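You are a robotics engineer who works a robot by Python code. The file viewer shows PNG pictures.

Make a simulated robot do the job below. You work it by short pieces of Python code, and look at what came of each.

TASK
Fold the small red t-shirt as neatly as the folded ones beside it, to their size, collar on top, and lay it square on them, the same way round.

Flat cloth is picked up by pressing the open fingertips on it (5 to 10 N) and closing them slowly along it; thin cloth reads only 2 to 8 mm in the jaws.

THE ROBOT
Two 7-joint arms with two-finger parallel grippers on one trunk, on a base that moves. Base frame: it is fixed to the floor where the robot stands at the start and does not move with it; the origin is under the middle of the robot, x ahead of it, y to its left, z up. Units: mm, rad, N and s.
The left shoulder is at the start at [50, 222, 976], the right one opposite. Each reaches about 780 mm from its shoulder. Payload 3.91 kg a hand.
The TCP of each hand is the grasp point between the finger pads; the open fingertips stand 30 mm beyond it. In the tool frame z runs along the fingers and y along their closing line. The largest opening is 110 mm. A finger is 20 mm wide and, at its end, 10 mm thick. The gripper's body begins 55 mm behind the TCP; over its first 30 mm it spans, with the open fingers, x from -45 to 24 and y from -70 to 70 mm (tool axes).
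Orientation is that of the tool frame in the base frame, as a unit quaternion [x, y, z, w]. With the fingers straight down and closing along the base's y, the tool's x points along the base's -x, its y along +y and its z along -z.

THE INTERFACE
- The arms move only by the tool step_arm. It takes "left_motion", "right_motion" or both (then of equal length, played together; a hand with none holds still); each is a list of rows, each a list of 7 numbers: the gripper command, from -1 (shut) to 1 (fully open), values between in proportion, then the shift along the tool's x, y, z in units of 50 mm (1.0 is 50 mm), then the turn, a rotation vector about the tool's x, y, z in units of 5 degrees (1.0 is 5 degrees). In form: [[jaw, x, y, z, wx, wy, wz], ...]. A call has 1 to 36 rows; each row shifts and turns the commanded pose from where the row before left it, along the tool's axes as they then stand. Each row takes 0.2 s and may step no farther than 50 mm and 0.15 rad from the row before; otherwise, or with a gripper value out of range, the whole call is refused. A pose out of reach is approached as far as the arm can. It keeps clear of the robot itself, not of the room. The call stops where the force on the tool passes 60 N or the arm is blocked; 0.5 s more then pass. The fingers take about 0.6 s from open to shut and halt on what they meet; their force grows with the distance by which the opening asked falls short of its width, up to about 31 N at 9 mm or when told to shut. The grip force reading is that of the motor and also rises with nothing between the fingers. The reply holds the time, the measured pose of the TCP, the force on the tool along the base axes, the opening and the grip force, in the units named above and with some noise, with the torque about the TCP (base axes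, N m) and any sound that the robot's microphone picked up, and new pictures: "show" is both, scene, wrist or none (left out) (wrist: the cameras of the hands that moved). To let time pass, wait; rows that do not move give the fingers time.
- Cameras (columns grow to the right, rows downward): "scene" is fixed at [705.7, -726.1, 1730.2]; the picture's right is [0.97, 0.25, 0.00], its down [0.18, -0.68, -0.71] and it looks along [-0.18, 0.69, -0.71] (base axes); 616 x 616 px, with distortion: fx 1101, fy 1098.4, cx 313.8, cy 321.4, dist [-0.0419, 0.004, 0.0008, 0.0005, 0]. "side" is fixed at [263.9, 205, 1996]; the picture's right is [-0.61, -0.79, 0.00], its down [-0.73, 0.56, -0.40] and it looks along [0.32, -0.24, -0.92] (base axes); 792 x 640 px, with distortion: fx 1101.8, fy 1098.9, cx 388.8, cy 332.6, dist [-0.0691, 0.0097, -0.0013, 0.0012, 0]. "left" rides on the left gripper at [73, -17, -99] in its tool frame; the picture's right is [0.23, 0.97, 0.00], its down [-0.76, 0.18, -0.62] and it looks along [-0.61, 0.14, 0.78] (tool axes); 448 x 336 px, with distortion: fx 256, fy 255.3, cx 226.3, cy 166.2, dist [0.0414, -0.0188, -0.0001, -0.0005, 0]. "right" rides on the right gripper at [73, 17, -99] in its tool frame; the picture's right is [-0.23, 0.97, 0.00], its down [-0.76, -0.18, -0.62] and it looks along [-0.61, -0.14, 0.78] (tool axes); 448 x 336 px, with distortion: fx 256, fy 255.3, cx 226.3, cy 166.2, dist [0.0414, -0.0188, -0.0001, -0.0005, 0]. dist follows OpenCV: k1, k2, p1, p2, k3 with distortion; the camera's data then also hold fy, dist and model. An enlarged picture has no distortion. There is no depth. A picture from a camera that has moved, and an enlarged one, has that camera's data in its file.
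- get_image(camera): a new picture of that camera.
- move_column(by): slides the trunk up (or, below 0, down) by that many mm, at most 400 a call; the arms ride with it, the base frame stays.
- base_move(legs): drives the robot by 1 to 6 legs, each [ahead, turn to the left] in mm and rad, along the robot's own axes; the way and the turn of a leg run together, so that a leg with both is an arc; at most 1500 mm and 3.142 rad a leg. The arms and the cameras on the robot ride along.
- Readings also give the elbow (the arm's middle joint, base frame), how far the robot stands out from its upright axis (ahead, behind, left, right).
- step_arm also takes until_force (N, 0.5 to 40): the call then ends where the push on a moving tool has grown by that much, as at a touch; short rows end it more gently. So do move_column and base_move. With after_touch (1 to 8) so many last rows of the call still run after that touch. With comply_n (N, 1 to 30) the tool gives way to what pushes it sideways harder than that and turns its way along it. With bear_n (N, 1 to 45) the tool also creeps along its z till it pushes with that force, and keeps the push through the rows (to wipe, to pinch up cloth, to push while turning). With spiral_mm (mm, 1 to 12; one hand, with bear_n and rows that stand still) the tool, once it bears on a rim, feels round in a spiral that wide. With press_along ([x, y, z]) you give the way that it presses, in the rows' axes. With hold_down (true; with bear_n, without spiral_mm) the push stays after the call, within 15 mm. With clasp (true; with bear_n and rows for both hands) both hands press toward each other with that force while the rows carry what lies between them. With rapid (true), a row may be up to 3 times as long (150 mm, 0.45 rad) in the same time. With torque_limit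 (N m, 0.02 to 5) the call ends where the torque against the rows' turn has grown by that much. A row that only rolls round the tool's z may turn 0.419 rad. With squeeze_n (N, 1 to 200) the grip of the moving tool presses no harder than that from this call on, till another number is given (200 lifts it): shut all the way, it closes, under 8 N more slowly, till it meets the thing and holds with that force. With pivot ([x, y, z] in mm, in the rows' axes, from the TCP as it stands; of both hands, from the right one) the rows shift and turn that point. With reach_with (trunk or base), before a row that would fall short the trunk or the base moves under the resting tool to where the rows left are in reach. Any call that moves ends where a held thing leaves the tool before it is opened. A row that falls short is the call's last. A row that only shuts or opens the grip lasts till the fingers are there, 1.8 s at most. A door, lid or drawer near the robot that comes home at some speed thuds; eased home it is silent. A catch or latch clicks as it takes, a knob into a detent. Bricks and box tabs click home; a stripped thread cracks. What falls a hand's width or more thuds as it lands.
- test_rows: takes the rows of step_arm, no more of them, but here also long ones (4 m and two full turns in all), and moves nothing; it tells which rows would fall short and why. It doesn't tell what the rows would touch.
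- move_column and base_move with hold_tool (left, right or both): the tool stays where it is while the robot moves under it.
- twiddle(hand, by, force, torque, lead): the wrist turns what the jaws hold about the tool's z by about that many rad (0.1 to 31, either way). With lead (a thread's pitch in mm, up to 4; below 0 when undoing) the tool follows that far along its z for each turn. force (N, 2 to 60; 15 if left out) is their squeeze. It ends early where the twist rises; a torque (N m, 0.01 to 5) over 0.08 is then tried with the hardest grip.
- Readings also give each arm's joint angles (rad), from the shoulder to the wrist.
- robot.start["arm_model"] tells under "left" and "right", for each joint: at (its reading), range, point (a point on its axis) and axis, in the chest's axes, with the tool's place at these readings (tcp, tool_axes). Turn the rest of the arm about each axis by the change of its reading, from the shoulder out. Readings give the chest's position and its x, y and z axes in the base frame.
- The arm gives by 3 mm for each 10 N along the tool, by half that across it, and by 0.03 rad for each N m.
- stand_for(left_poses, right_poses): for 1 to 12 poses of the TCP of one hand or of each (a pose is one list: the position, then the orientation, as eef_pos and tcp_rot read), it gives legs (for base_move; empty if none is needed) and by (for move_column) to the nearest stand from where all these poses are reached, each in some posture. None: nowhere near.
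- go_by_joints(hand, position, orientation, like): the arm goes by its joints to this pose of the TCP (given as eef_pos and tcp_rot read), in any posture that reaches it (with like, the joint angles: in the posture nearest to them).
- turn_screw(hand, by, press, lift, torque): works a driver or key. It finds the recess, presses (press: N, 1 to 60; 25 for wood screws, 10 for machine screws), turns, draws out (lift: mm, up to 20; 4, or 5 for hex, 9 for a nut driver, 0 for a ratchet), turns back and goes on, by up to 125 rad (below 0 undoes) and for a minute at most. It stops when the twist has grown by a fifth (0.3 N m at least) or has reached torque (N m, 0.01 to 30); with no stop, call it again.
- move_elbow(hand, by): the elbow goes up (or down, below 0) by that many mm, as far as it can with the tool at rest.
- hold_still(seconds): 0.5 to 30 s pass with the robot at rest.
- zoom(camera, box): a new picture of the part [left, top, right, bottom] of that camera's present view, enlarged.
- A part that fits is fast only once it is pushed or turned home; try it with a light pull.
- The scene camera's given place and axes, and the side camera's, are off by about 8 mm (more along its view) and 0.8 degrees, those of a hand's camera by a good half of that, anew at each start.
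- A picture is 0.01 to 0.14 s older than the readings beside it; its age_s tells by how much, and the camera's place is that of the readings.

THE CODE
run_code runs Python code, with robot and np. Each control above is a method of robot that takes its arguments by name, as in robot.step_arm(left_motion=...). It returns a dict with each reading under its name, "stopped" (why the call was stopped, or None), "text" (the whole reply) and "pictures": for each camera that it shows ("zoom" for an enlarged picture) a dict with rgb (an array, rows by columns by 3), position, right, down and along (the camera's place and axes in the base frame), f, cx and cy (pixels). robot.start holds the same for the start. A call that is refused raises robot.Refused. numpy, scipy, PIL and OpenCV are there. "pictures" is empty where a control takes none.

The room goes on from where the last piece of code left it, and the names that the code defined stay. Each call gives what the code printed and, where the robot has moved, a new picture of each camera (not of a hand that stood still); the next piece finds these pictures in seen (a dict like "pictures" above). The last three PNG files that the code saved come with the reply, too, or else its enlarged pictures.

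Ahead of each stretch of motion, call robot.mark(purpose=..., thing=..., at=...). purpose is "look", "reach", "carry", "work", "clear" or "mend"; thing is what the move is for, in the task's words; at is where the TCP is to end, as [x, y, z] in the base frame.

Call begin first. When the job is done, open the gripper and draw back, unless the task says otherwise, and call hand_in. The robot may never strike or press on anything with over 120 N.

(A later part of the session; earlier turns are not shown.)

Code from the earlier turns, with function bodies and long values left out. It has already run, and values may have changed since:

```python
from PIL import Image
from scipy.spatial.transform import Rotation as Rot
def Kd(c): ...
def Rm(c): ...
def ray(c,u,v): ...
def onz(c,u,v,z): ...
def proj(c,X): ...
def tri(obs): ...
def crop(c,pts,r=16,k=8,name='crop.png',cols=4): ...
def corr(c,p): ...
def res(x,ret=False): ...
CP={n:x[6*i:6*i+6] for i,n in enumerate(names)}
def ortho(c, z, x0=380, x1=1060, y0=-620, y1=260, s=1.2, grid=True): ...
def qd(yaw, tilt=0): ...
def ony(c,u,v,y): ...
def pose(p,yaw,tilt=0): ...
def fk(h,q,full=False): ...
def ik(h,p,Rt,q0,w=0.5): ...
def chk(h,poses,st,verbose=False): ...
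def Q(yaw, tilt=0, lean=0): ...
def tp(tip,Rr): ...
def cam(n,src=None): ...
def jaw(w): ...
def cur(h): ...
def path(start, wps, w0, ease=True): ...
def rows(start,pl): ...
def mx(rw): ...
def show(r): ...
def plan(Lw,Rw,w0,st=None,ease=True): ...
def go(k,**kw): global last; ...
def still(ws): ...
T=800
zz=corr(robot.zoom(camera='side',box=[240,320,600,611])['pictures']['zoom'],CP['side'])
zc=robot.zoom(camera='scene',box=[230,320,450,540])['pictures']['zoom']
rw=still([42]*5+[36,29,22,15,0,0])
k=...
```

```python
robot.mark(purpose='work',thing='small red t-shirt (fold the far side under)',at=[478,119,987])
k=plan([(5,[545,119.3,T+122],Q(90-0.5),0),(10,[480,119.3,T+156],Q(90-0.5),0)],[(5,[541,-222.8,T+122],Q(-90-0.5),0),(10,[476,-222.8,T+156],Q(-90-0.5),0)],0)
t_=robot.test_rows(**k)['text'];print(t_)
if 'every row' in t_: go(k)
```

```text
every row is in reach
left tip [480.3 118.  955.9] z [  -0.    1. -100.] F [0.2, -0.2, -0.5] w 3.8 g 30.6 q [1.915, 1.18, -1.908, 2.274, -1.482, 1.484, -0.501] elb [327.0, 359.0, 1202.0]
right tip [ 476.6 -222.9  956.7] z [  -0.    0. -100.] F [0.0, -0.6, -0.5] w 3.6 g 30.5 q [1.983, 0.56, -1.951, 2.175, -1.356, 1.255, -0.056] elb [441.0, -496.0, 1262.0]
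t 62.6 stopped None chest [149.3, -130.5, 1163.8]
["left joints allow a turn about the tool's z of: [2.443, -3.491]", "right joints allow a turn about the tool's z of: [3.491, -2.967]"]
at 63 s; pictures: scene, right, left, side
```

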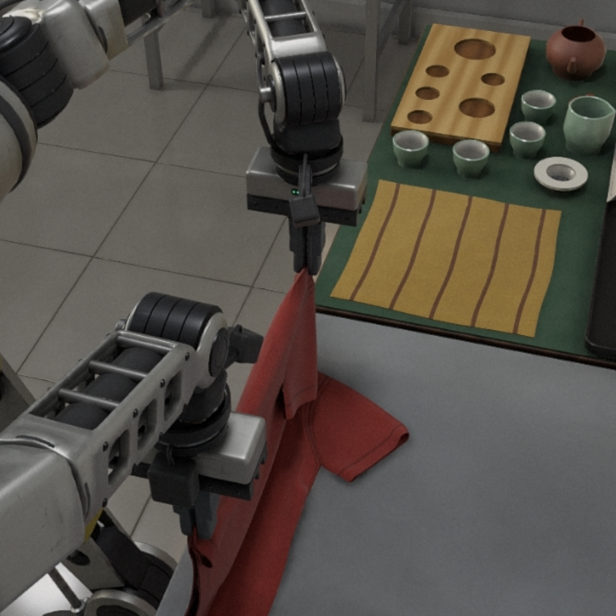

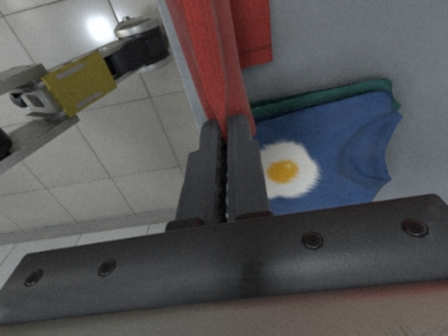

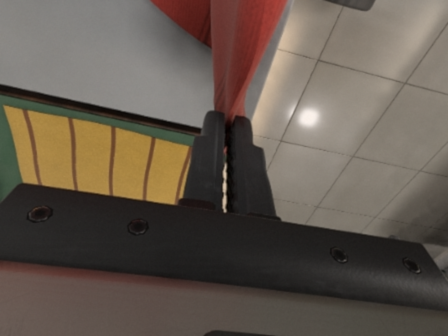

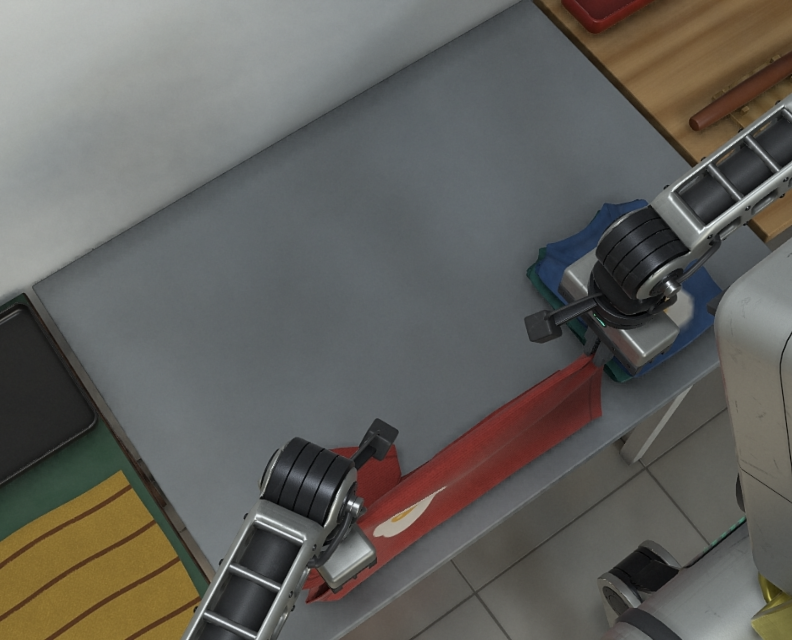

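```python
zc=corr(robot.zoom(camera='scene',box=[220,290,430,500])['pictures']['zoom'],CP['scene'])
Cn=cam('scene')
for uv in [(409,434),(352,481),(321,463)]: print(onz(Cn,*uv,803))
for uv,y in [((317,398),57),((289,419),-22)]: print(ony(Cn,*uv,y))
```

```text
[613.   48.5 803. ]
[567.7 -29.  803. ]
[530.5 -14.1 803. ]
[507.8  57.  822.7]
[498.7 -22.  874.2]
at 66 s; pictures: 080_zoom.png
```

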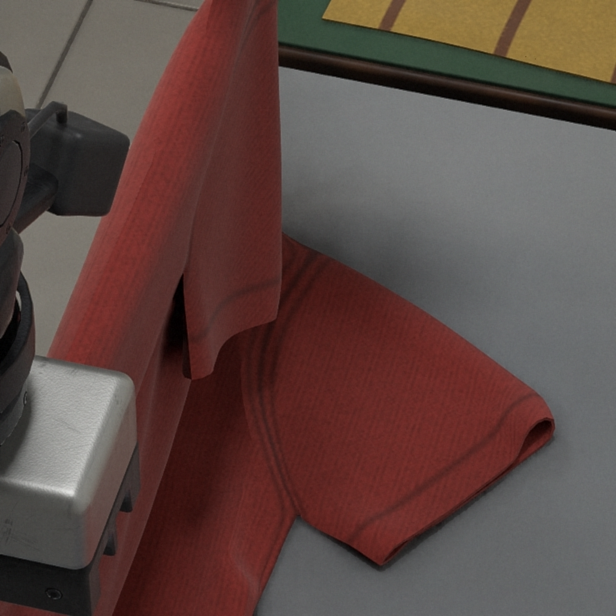

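```python
robot.mark(purpose='work',thing='small red t-shirt (fold the far side under)',at=[642,119,838])
def W2(y,yaw,dx): return [(2,[485-dx*0.4,y,T+146],Q(yaw,0),0),(4,[512-dx*0.5,y,T+128],Q(yaw,-2),0),(8,[555-dx*0.7,y,T+84],Q(yaw,-8),0),(12,[591-dx*0.9,y,T+46],Q(yaw,-14),0),(17,[632-dx,y,T+11],Q(yaw,-20),0)]
k=plan(W2(119,90-1,0),W2(-222.8,-90-1,10),0)
t_=robot.test_rows(**k)['text'];print(t_)
if 'every row' in t_:
    go(k)
    Image.fromarray(ortho(cam('side'),806,420,720,-280,200,2.2)).save('o1.png')
```

```text
every row is in reach
left tip [632.5 117.4 811.5] z [-34.  -0. -94.] F [-0.5, 0.7, -2.2] w 3.8 g 30.4 q [1.468, 0.536, -1.937, 1.04, -1.265, 1.473, -1.14] elb [464.0, 227.0, 1129.0]
right tip [ 622.  -223.2  810. ] z [-35.   0. -94.] F [-0.2, 0.8, 1.4] w 3.6 g 30.4 q [1.468, 0.197, -1.965, 0.974, -1.171, 1.433, -0.852] elb [492.0, -394.0, 1126.0]
t 69.9 stopped None chest [149.5, -130.5, 1163.9]
["left joints allow a turn about the tool's z of: [1.745, -4.189]", "right joints allow a turn about the tool's z of: [4.014, -2.094]"]
at 70 s; pictures: scene, right, left, side, o1.png
```

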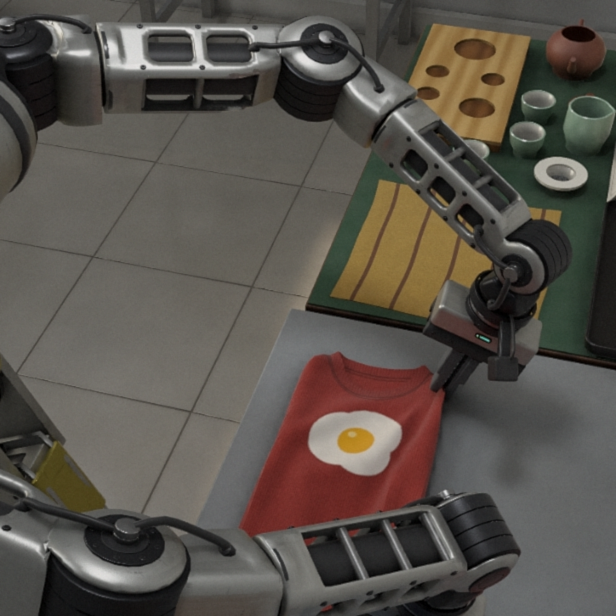

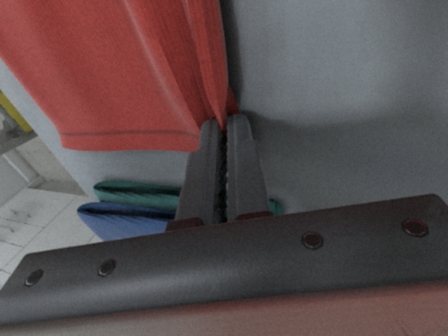

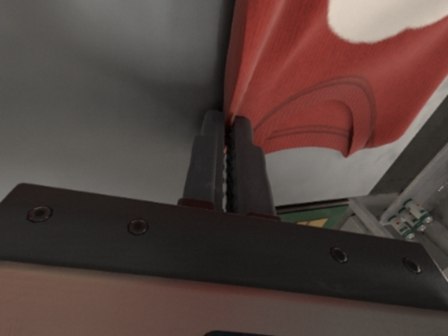

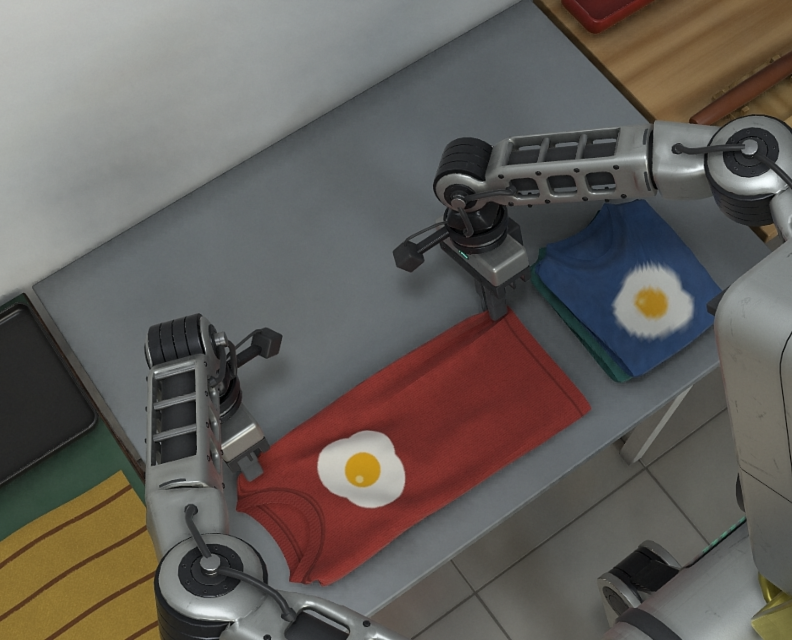

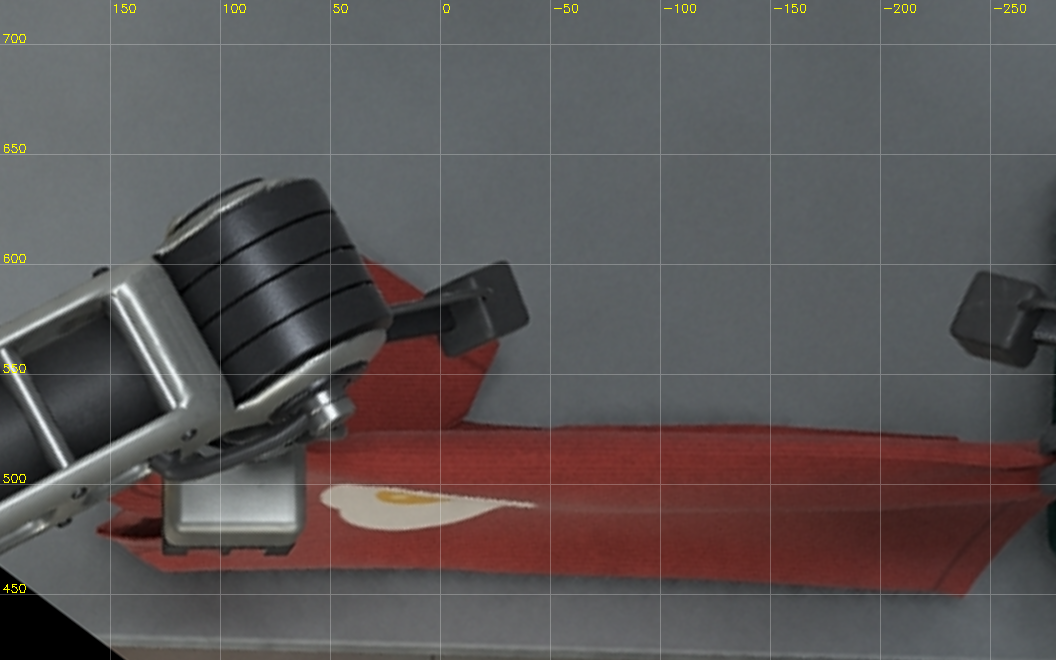

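```python
zz=corr(robot.zoom(camera='side',box=[215,290,605,605])['pictures']['zoom'],CP['side'])
Image.fromarray(ortho(zz,808,420,720,-280,200,2.2)).save('o1.png')
zr=robot.zoom(camera='right',box=[130,0,330,150])['pictures']['zoom']
Image.fromarray(zr['rgb']).resize((896,672),Image.BICUBIC).save('o2.png')
zr=robot.zoom(camera='side',box=[400,270,570,407])['pictures']['zoom']
Image.fromarray(zr['rgb']).save('o3.png')
```

```text
at 71 s; pictures: o1.png, o2.png, o3.png
```

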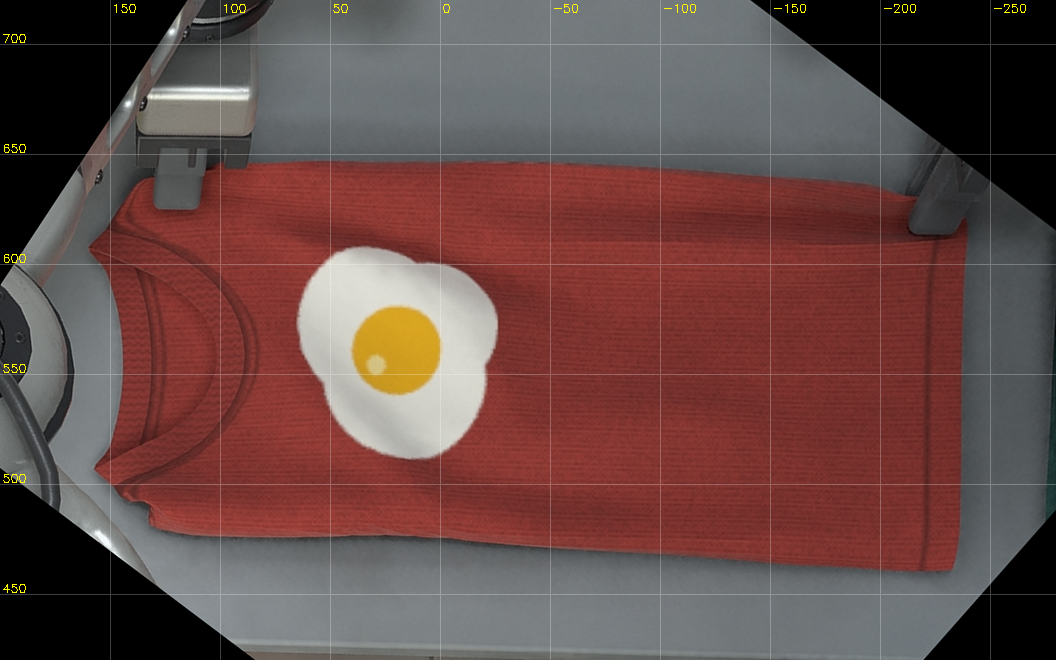

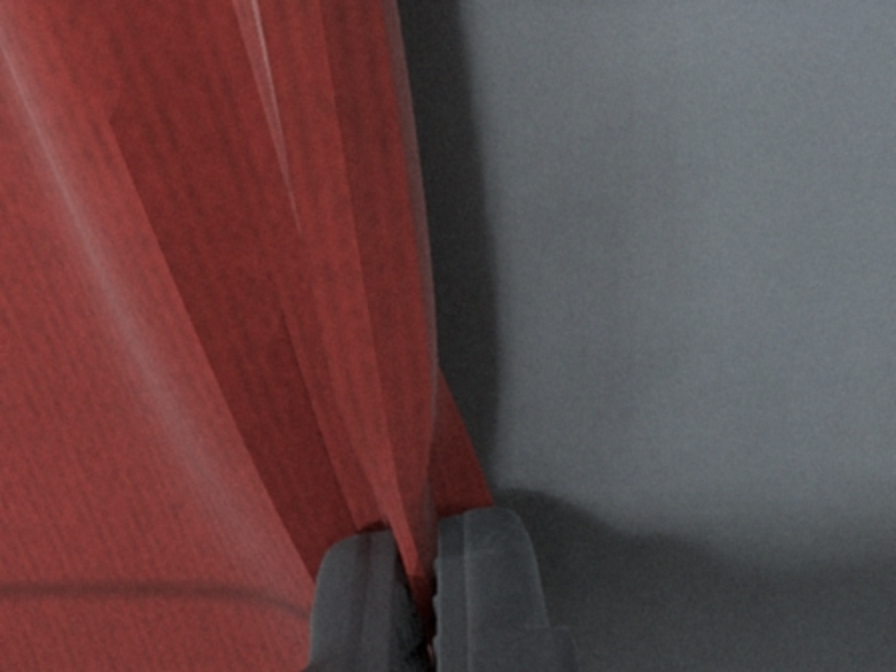

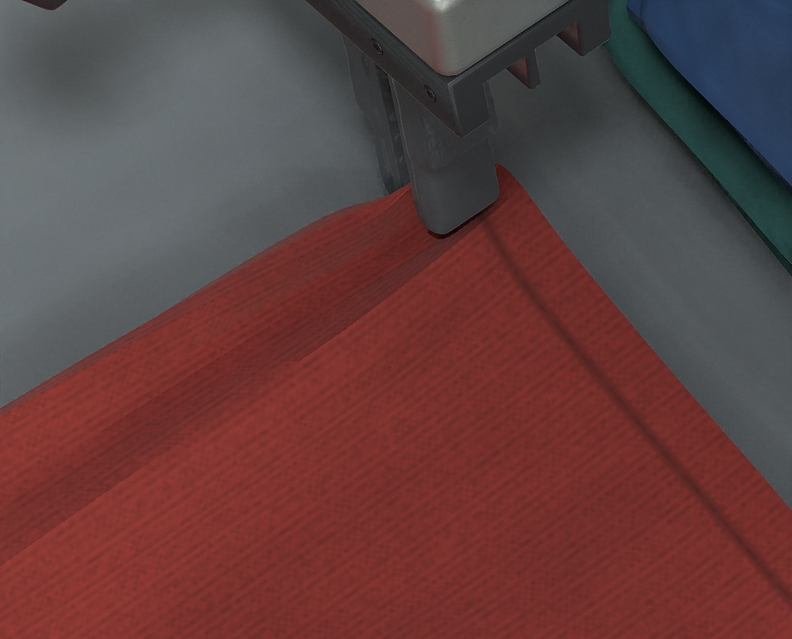

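```python
def testpath(LN=8,y0=-51):
    Lw=[[637,118,T+36],Q(89,-15)],[[560,50,T+60],Q(135,0,LN/2)],[[489,y0,T+30],Q(178,0,LN)],[[489,y0,T+4],Q(178,0,LN)],[[500,y0-10,T+215],Q(178,0,LN)],[[570,-180,T+240],Q(135,5,LN)],[[655,-300,T+222],Q(90,14,LN)],[[560,-300,T+130],Q(90,19,LN)],[[468,-300,T+45],Q(90,24,LN)],[[460,-295,T+80],Q(90,18,LN)]
    Rw=[[627,-223,T+36],Q(-91,-15)],[[630,-160,T+60],Q(-135,0,-LN/2)],[[629,y0-5,T+30],Q(178,0,-LN)],[[629,y0-5,T+4],Q(178,0,-LN)],[[640,y0-15,T+215],Q(178,0,-LN)],[[669,-279,T+240],Q(135,5,-LN)],[[655,-440,T+222],Q(90,14,-LN)],[[560,-440,T+130],Q(90,19,-LN)],[[468,-440,T+45],Q(90,24,-LN)],[[460,-445,T+80],Q(90,18,-LN)]
    f=lambda W:[(2*(i+1),w[0],w[1],0) for i,w in enumerate(W)]
    return robot.test_rows(**plan(f(Lw),f(Rw),0,ease=False))['text']
for LN in (4,8,12): print(LN,testpath(LN))
```

```text
4 every row is in reach
8 every row is in reach
12 every row is in reach
at 71 s; pictures: scene, side
```

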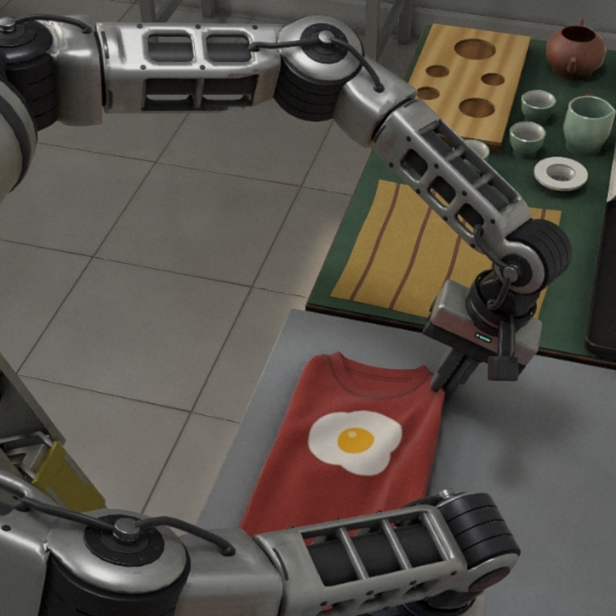

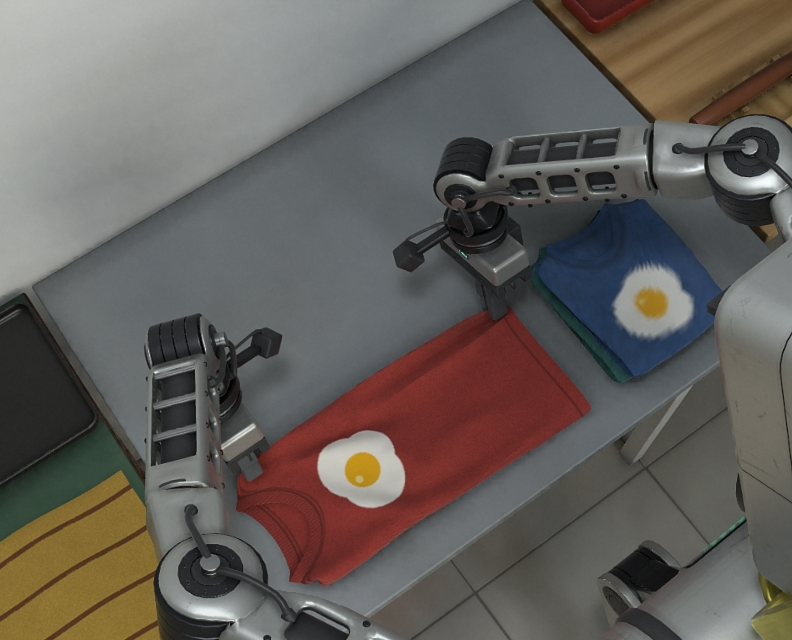

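```python
robot.mark(purpose='clear',thing='small red t-shirt (far crease)',at=[645,112,875])
k=plan([(1,[632.5,117.4,T+11.5],Q(89,-20),18),(2,[633.5,117.4,T+14],Q(89,-20),18),(4,[640,117,T+33],Q(90,-16),22),(6,[638,110,T+50],Q(100,-10),30)],
       [(1,[622,-223.2,T+10.5],Q(-91,-20),18),(2,[623,-223.2,T+13],Q(-91,-20),18),(4,[630,-223,T+33],Q(-92,-16),22),(6,[634,-216,T+50],Q(-102,-10),30)],0,ease=False)
print([mx(v) for v in k.values()])
go(k)
zz=corr(robot.zoom(camera='side',box=[215,290,605,605])['pictures']['zoom'],CP['side'])
Image.fromarray(ortho(zz,808,420,720,-280,200,2.2)).save('o1.png')
```

```text
[(np.float64(11.3), np.float64(0.102)), (np.float64(12.0), np.float64(0.102))]
left tip [638.8 110.2 850.1] z [-17.   0. -99.] F [-0.8, 1.9, -1.6] w 29.9 g 0.1 q [1.618, 0.653, -1.986, 1.326, -1.326, 1.346, -0.777] elb [448.0, 257.0, 1167.1]
right tip [ 633.7 -216.4  849.8] z [-17.  -0. -99.] F [-0.6, -0.6, 0.7] w 29.6 g 0.1 q [1.627, 0.265, -2.016, 1.229, -1.225, 1.299, -0.499] elb [490.0, -415.0, 1171.0]
t 72.7 stopped None chest [149.4, -130.6, 1163.1]
["left joints allow a turn about the tool's z of: [2.094, -3.84]", "right joints allow a turn about the tool's z of: [3.665, -2.443]"]
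at 73 s; pictures: scene, right, left, side, o1.png
```

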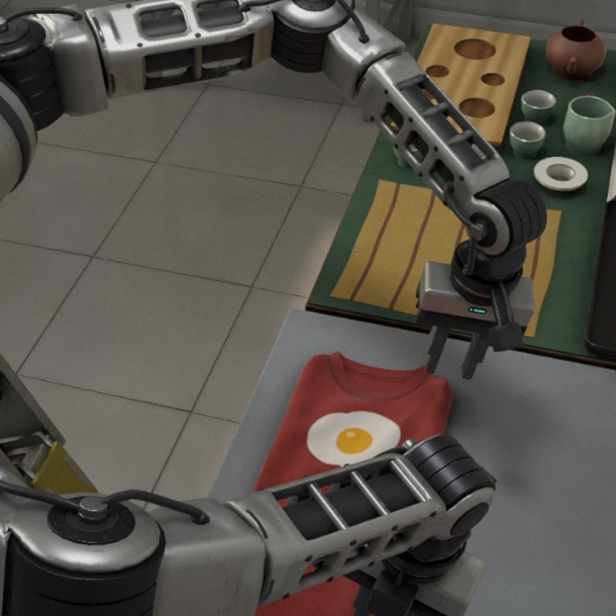

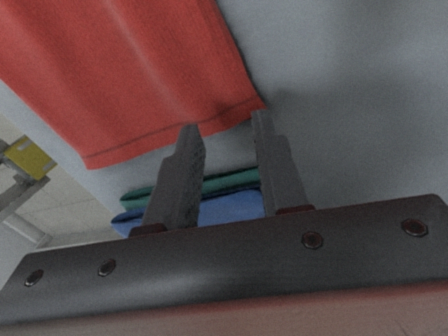

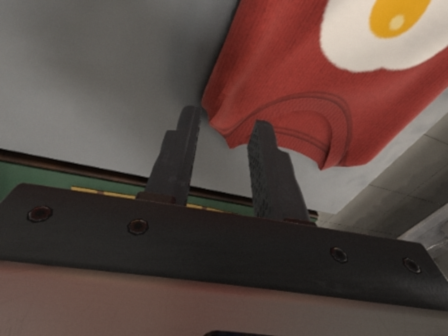

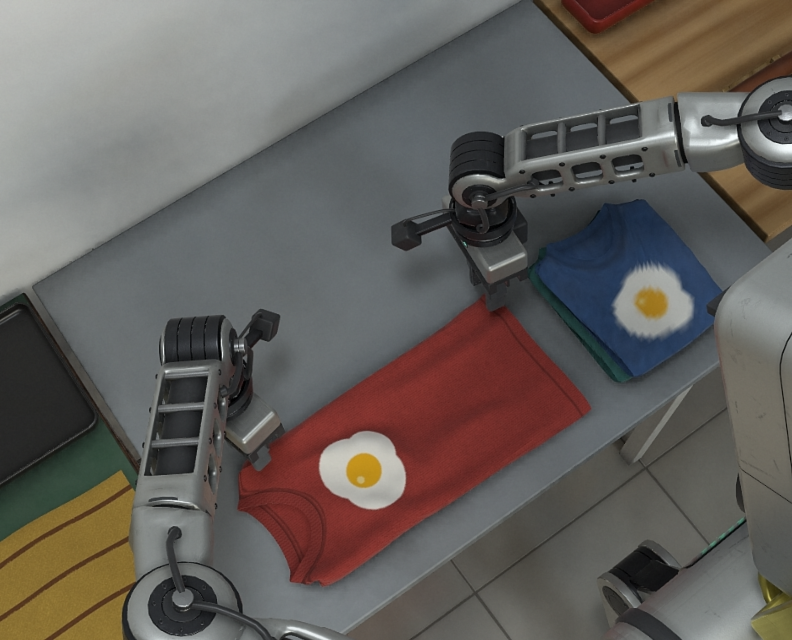

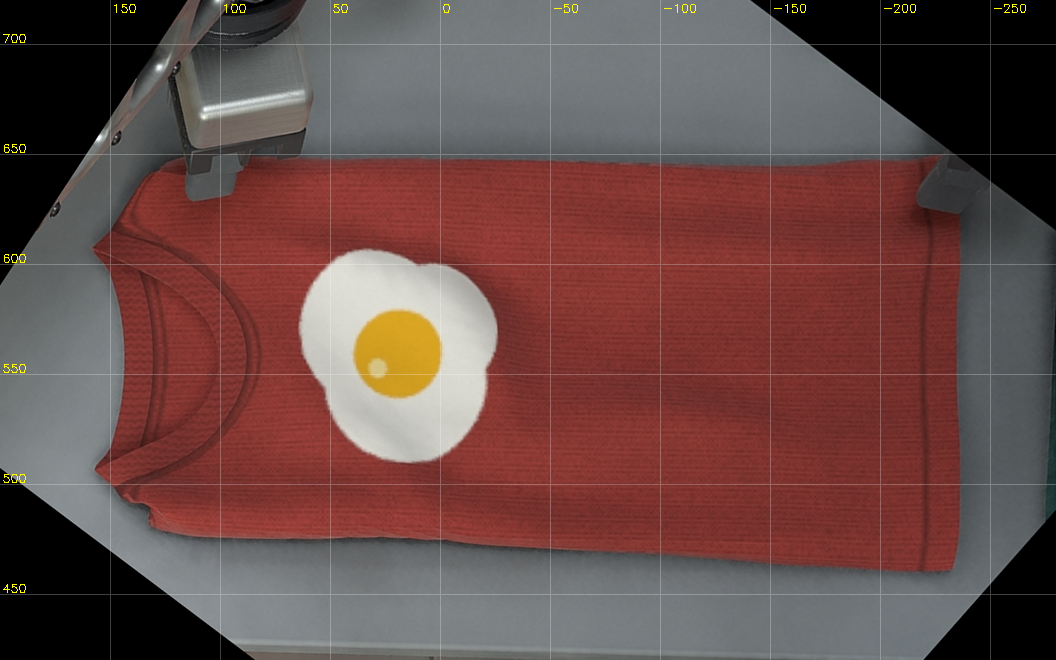

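```python
zr=robot.zoom(camera='right',box=[170,20,330,140])['pictures']['zoom']
Image.fromarray(zr['rgb']).resize((896,672),Image.BICUBIC).save('o2.png')
zr=robot.zoom(camera='side',box=[400,270,600,431])['pictures']['zoom']
Image.fromarray(zr['rgb']).save('o3.png')
Image.fromarray(ortho(cam('right'),805,420,720,-280,-100,3)).save('o1.png')
```

```text
at 73 s; pictures: o2.png, o3.png, o1.png
```

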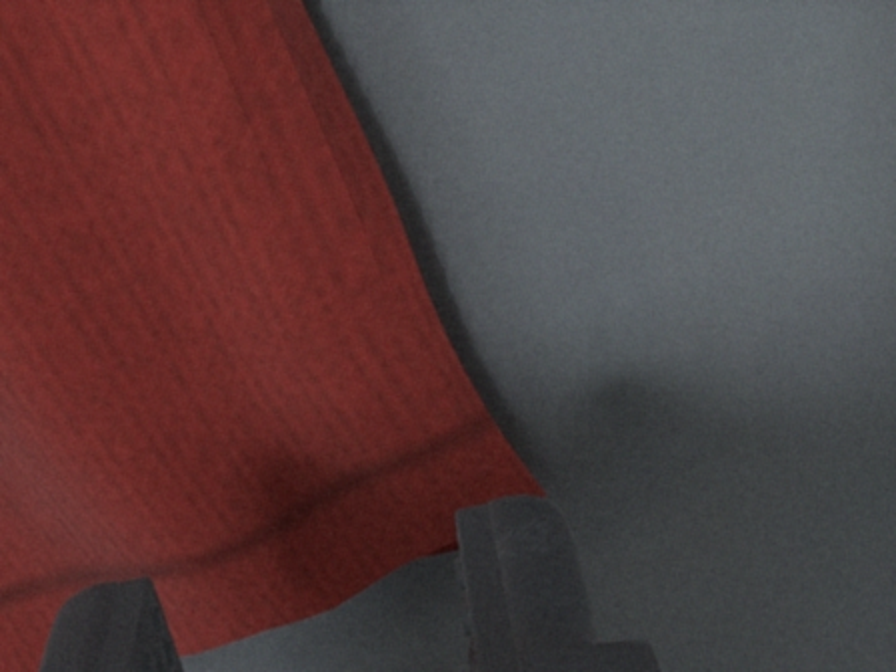

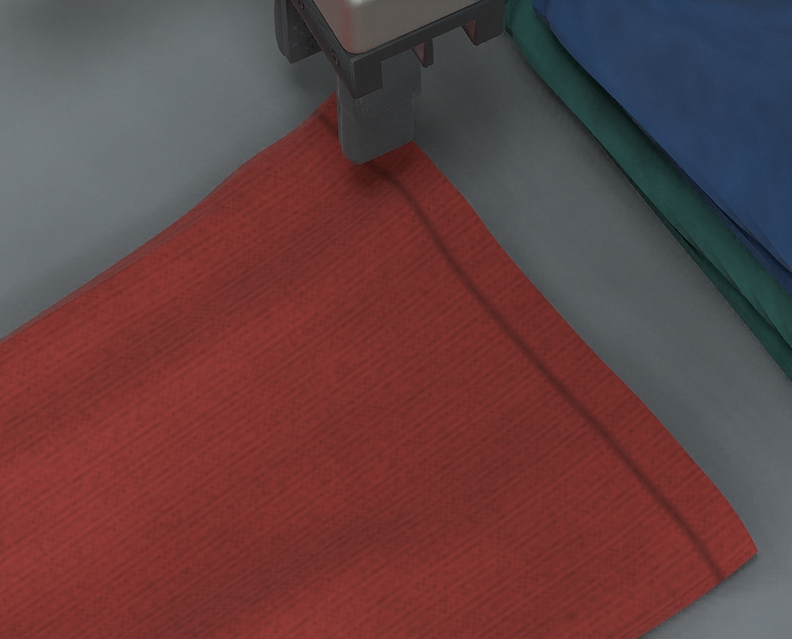

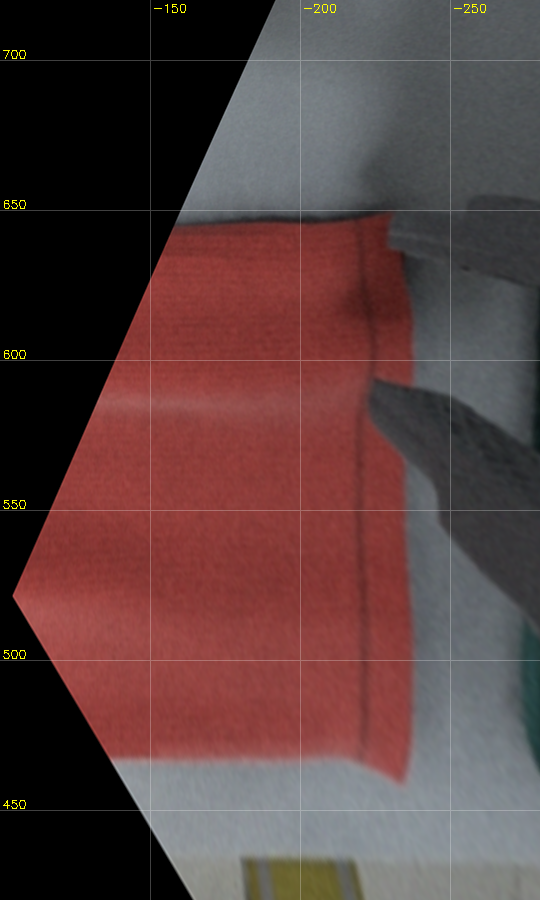

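```python
from scipy.spatial import cKDTree
def boxpts(lo,hi,s=8):
    g=[np.linspace(a,b,max(2,int((b-a)/s)+1)) for a,b in zip(lo,hi)];return np.array(np.meshgrid(*g)).reshape(3,-1).T
def hand(h):
    cy=-17 if h=='left' else 17
    return np.vstack([boxpts([-26,-70,-110],[26,70,-55]),boxpts([-55,-25,-115],[-26,25,-55]),boxpts([53,cy-20,-120],[93,cy+20,-79]),boxpts([-45,-45,-150],[45,45,-110]),boxpts([-55,-55,-245],[55,55,-150],12),boxpts([40,-15,-140],[70,15,-110])])
HP={h:hand(h) for h in('left','right')}
def gap(Lw,Rw,w0=0,ease=True):
    out=[]
    for a,b in zip(path(cur('left'),Lw,w0,ease),path(cur('right'),Rw,w0,ease)):
        A=a[1].apply(HP['left']-[0,0,30])+a[0];B=b[1].apply(HP['right']-[0,0,30])+b[0]
        out.append(int(cKDTree(A).query(B)[0].min()))
    return out
LN=7
Lw=[(6,[555,45,T+55],Q(138,-2,4),45),(12,[491,-45,T+38],Q(176,0,LN),50),(15,[489,-53,T+20],Q(179.5,0,LN),50)]
Rw=[(6,[636,-175,T+55],Q(-140,-2,-4),45),(12,[632,-72,T+38],Q(-177,0,-LN),50),(15,[629,-54,T+20],Q(179.5,0,-LN),50)]
print(gap(Lw,Rw))
k=plan(Lw,Rw,30);print([mx(v) for v in k.values()]);t_=robot.test_rows(**k)['text'];print(t_)
if 'every row' in t_ and min(gap(Lw,Rw))>12:
    robot.mark(purpose='reach',thing='small red t-shirt (both edges of the middle fold line)',at=[485,-53,850])
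    go(k)
```

```text
[139, 135, 131, 120, 103, 88, 66, 45, 18, 20, 17, 20, 20, 20, 20]
[(np.float64(25.9), np.float64(0.125)), (np.float64(23.1), np.float64(0.124))]
every row is in reach
left tip [487.9 -51.7 820.3] z [ 12.  -0. -99.] F [0.1, -1.0, 1.8] w 50.9 g 0.1 q [1.566, 0.487, -2.032, 2.117, -1.962, 1.196, 1.723] elb [472.0, 214.0, 1153.0]
right tip [629.  -53.6 820.9] z [-12.   0. -99.] F [-1.2, 0.1, 0.0] w 51.0 g 0.1 q [1.511, -0.251, -2.072, 0.742, -1.131, 1.276, 0.913] elb [482.0, -263.0, 1136.0]
t 76.1 stopped None chest [149.4, -130.5, 1162.8]
["left joints allow a turn about the tool's z of: [4.887, -1.396]", "right joints allow a turn about the tool's z of: [2.094, -3.84]"]
at 76 s; pictures: scene, right, left, side
```

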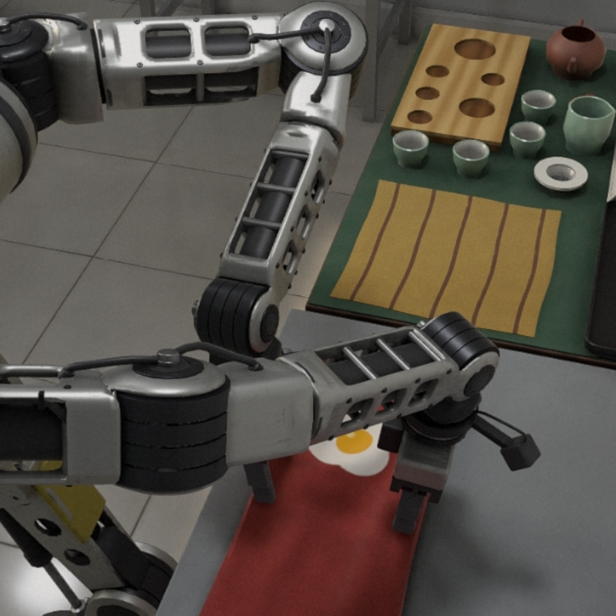

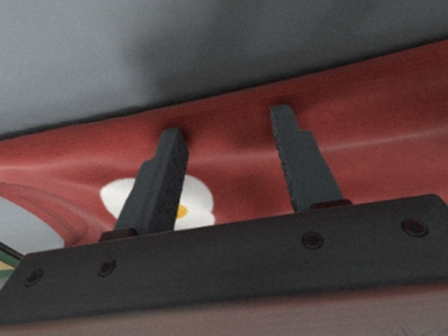

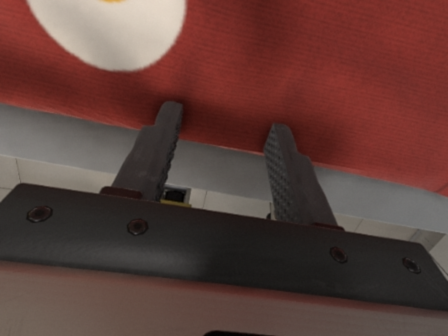

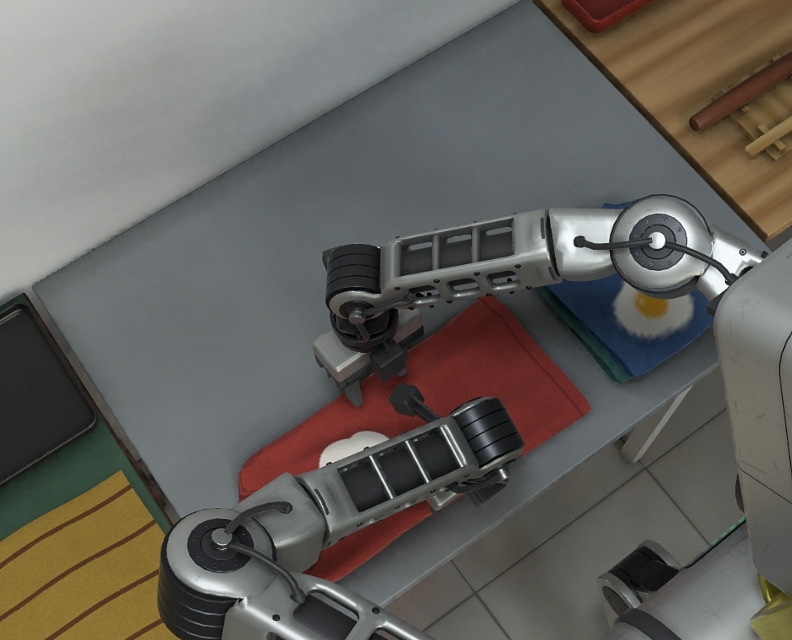

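```python
robot.mark(purpose='work',thing='small red t-shirt (pinch the middle fold line)',at=[485,-53,836])
k=plan([(2,[488,-53,T+13],Q(179.5,0,LN),51)],[(2,[630,-54,T+13],Q(179.5,0,-LN),51)],51)
go(k)
rw=still([51]*6+[44,37,30,23,16,0,0])
go(dict(left_motion=rw,right_motion=rw),bear_n=8)
```

```text
left tip [488.4 -53.  813.4] z [ 12.  -0. -99.] F [-1.5, -0.6, 0.5] w 50.9 g 0.0 q [1.55, 0.478, -2.039, 2.103, -1.979, 1.189, 1.724] elb [473.0, 212.0, 1148.0]
right tip [629.6 -53.6 812.7] z [-12.  -0. -99.] F [-0.4, -1.1, 0.2] w 51.0 g 0.0 q [1.489, -0.269, -2.082, 0.707, -1.136, 1.276, 0.908] elb [480.0, -258.0, 1130.0]
t 77.0 stopped None chest [149.4, -130.5, 1162.8]
["left joints allow a turn about the tool's z of: [4.887, -1.92]", "right joints allow a turn about the tool's z of: [2.094, -3.84]"]
left tip [489.  -53.9 805.5] z [ 12.  -0. -99.] F [-1.4, -0.2, 7.7] w 8.4 g 7.5 q [1.527, 0.471, -2.044, 2.082, -1.995, 1.182, 1.73] elb [473.0, 210.0, 1142.0]
right tip [629.2 -53.5 805.3] z [-12.   0. -99.] F [-0.9, 0.0, 8.5] w 8.3 g 5.2 q [1.47, -0.272, -2.086, 0.693, -1.143, 1.264, 0.902] elb [478.0, -257.0, 1125.0]
t 84.8 stopped None chest [148.6, -130.6, 1162.8]
["left joints allow a turn about the tool's z of: [4.887, -2.094]", "right joints allow a turn about the tool's z of: [2.094, -3.84]"]
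at 85 s; pictures: scene, right, left, side
```

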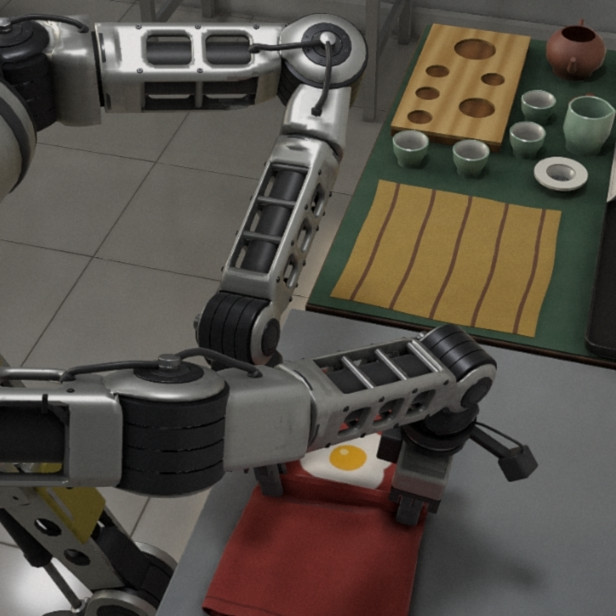

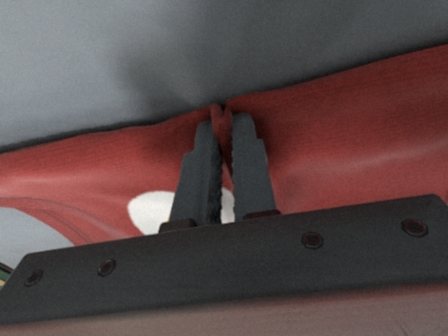

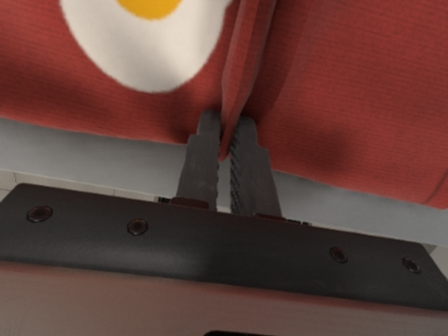

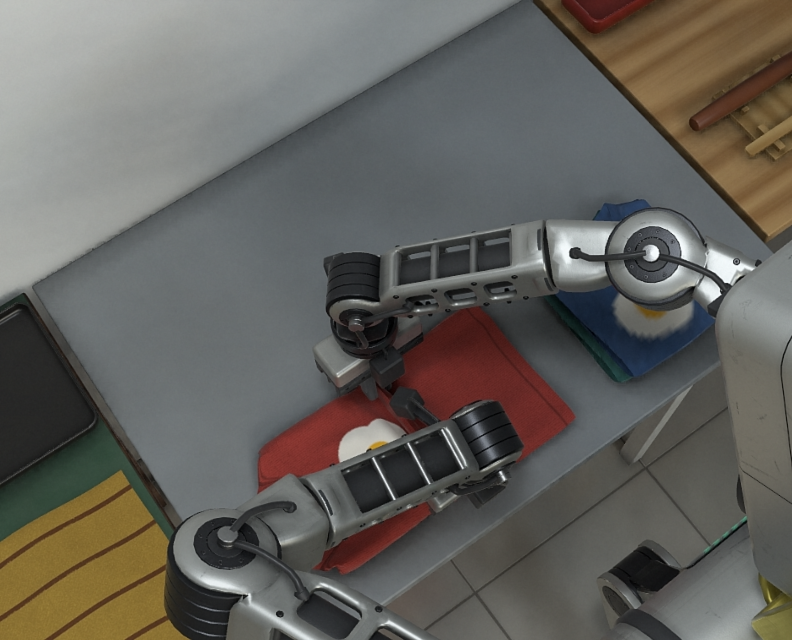

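```python
HS=70.3
def pair(i,c,psi,tilt=0,w=0,hs=None):
    hs=hs or HS
    u=np.array([np.cos(np.radians(psi)),np.sin(np.radians(psi)),0]);c=np.array(c,float)
    Rt=Rot.from_rotvec(np.radians(tilt)*u)   # tilt about the line between the hands; >0 leans the fingers toward the collar side
    return (i,c-hs*u,Rt*Q(179.5+psi,0,LN),w),(i,c+hs*u,Rt*Q(179.5+psi,0,-LN),w)
def pairs(Ls): z=[pair(*a) for a in Ls];return [a[0] for a in z],[a[1] for a in z]
print(pair(0,[0,0,0],-90,20)[0][2].apply([0,0,1])*100)
robot.mark(purpose='work',thing='small red t-shirt (fold in half)',at=[490,-54,930])
Lw,Rw=pairs([(2,[559,-53.7,T+20],0),(8,[560,-53.7,T+105],0)])
go(plan(Lw,Rw,0))
```

```text
[ 33.8 -12.2 -93.3]
left tip [490.2 -53.3 902.9] z [ 12.   0. -99.] F [-0.3, -0.3, -0.8] w 7.7 g 5.0 q [1.728, 0.529, -1.888, 2.189, -1.721, 1.312, 1.667] elb [465.0, 224.0, 1199.0]
right tip [630.1 -54.1 902.6] z [-12.  -0. -99.] F [-0.2, -0.2, 1.0] w 8.2 g 4.5 q [1.681, -0.199, -1.993, 0.862, -1.087, 1.382, 0.969] elb [486.0, -277.0, 1187.0]
t 86.9 stopped None chest [149.4, -130.5, 1163.8]
["left joints allow a turn about the tool's z of: [4.538, -1.396]", "right joints allow a turn about the tool's z of: [2.094, -4.014]"]
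at 87 s; pictures: scene, right, left, side
```

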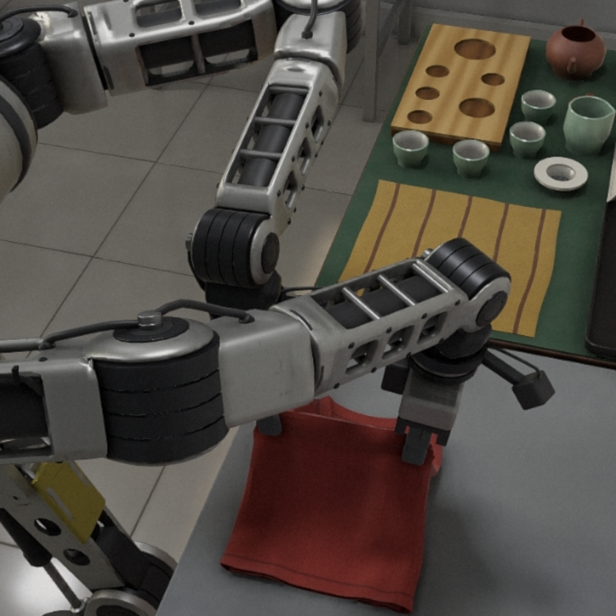

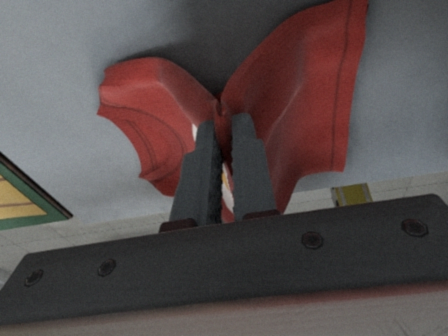

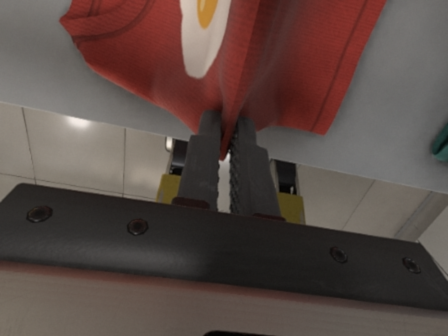

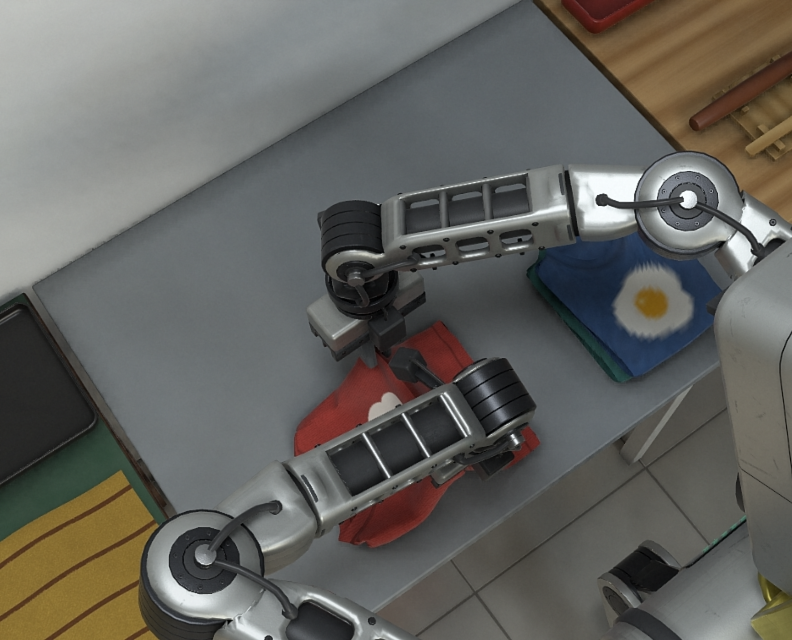

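```python
robot.mark(purpose='carry',thing='small red t-shirt',at=[500,-60,1055])
Lw,Rw=pairs([(6,[562,-55,T+190],0),(10,[570,-75,T+228],-7)])
k=plan(Lw,Rw,0);t_=robot.test_rows(**k)['text'];print(t_)
if 'every row' in t_: go(k)
```

```text
every row is in reach
left tip [ 500.2  -66.5 1027.6] z [ 12.  -2. -99.] F [0.3, -0.4, -0.4] w 7.7 g 5.0 q [1.943, 0.532, -1.655, 2.105, -1.36, 1.485, 1.433] elb [450.0, 224.0, 1259.0]
right tip [ 639.   -83.8 1028.3] z [-13.   2. -99.] F [-0.9, 0.0, 1.0] w 8.2 g 4.9 q [1.899, -0.094, -1.887, 0.901, -0.99, 1.58, 1.052] elb [479.0, -307.0, 1253.0]
t 89.5 stopped None chest [149.3, -130.5, 1163.7]
["left joints allow a turn about the tool's z of: [4.363, -1.571]", "right joints allow a turn about the tool's z of: [2.094, -4.014]"]
at 90 s; pictures: scene, right, left, side
```

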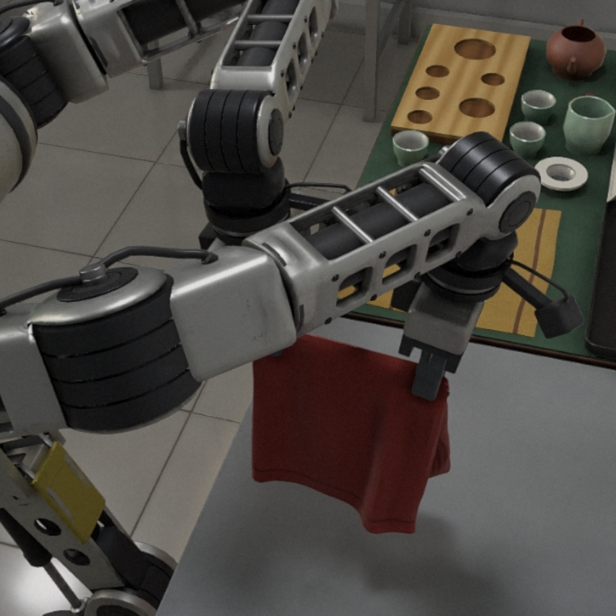

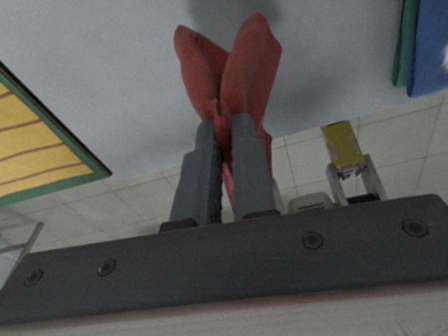

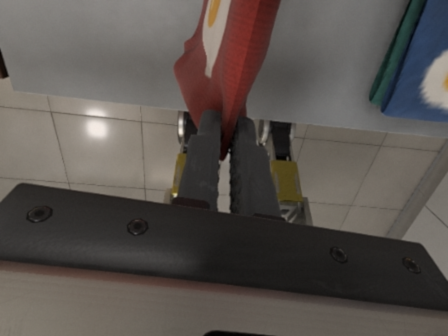

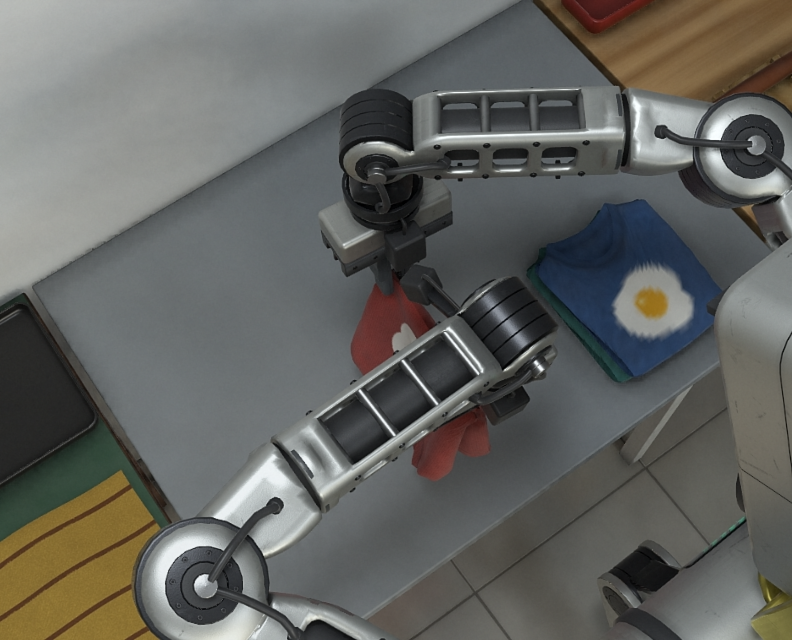

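```python
zc=robot.zoom(camera='scene',box=[230,310,470,550])['pictures']['zoom']
Image.fromarray(zc['rgb']).save('o1.png')
zr=robot.zoom(camera='right',box=[140,0,320,135])['pictures']['zoom']
Image.fromarray(zr['rgb']).resize((896,672),Image.BICUBIC).save('o2.png')
zr=robot.zoom(camera='side',box=[380,380,530,501])['pictures']['zoom']
Image.fromarray(zr['rgb']).save('o3.png')
Cn=cam('scene');Rn=cam('right');Sn=cam('side')
print(tri([(Cn,415,533),(Rn,282,47)]),tri([(Cn,253,479),(Sn,489,453)]),tri([(Cn,451,468),(Rn,176,30)]))
```

```text
(array([ 637. , -136.4,  902.9]), [15.3, 15.3]) (array([481.2, -92.5, 858.2]), [0.1, 0.1]) (array([665.2, -42.2, 875.9]), [3.2, 3.2])
at 92 s; pictures: o1.png, o2.png, o3.png
```

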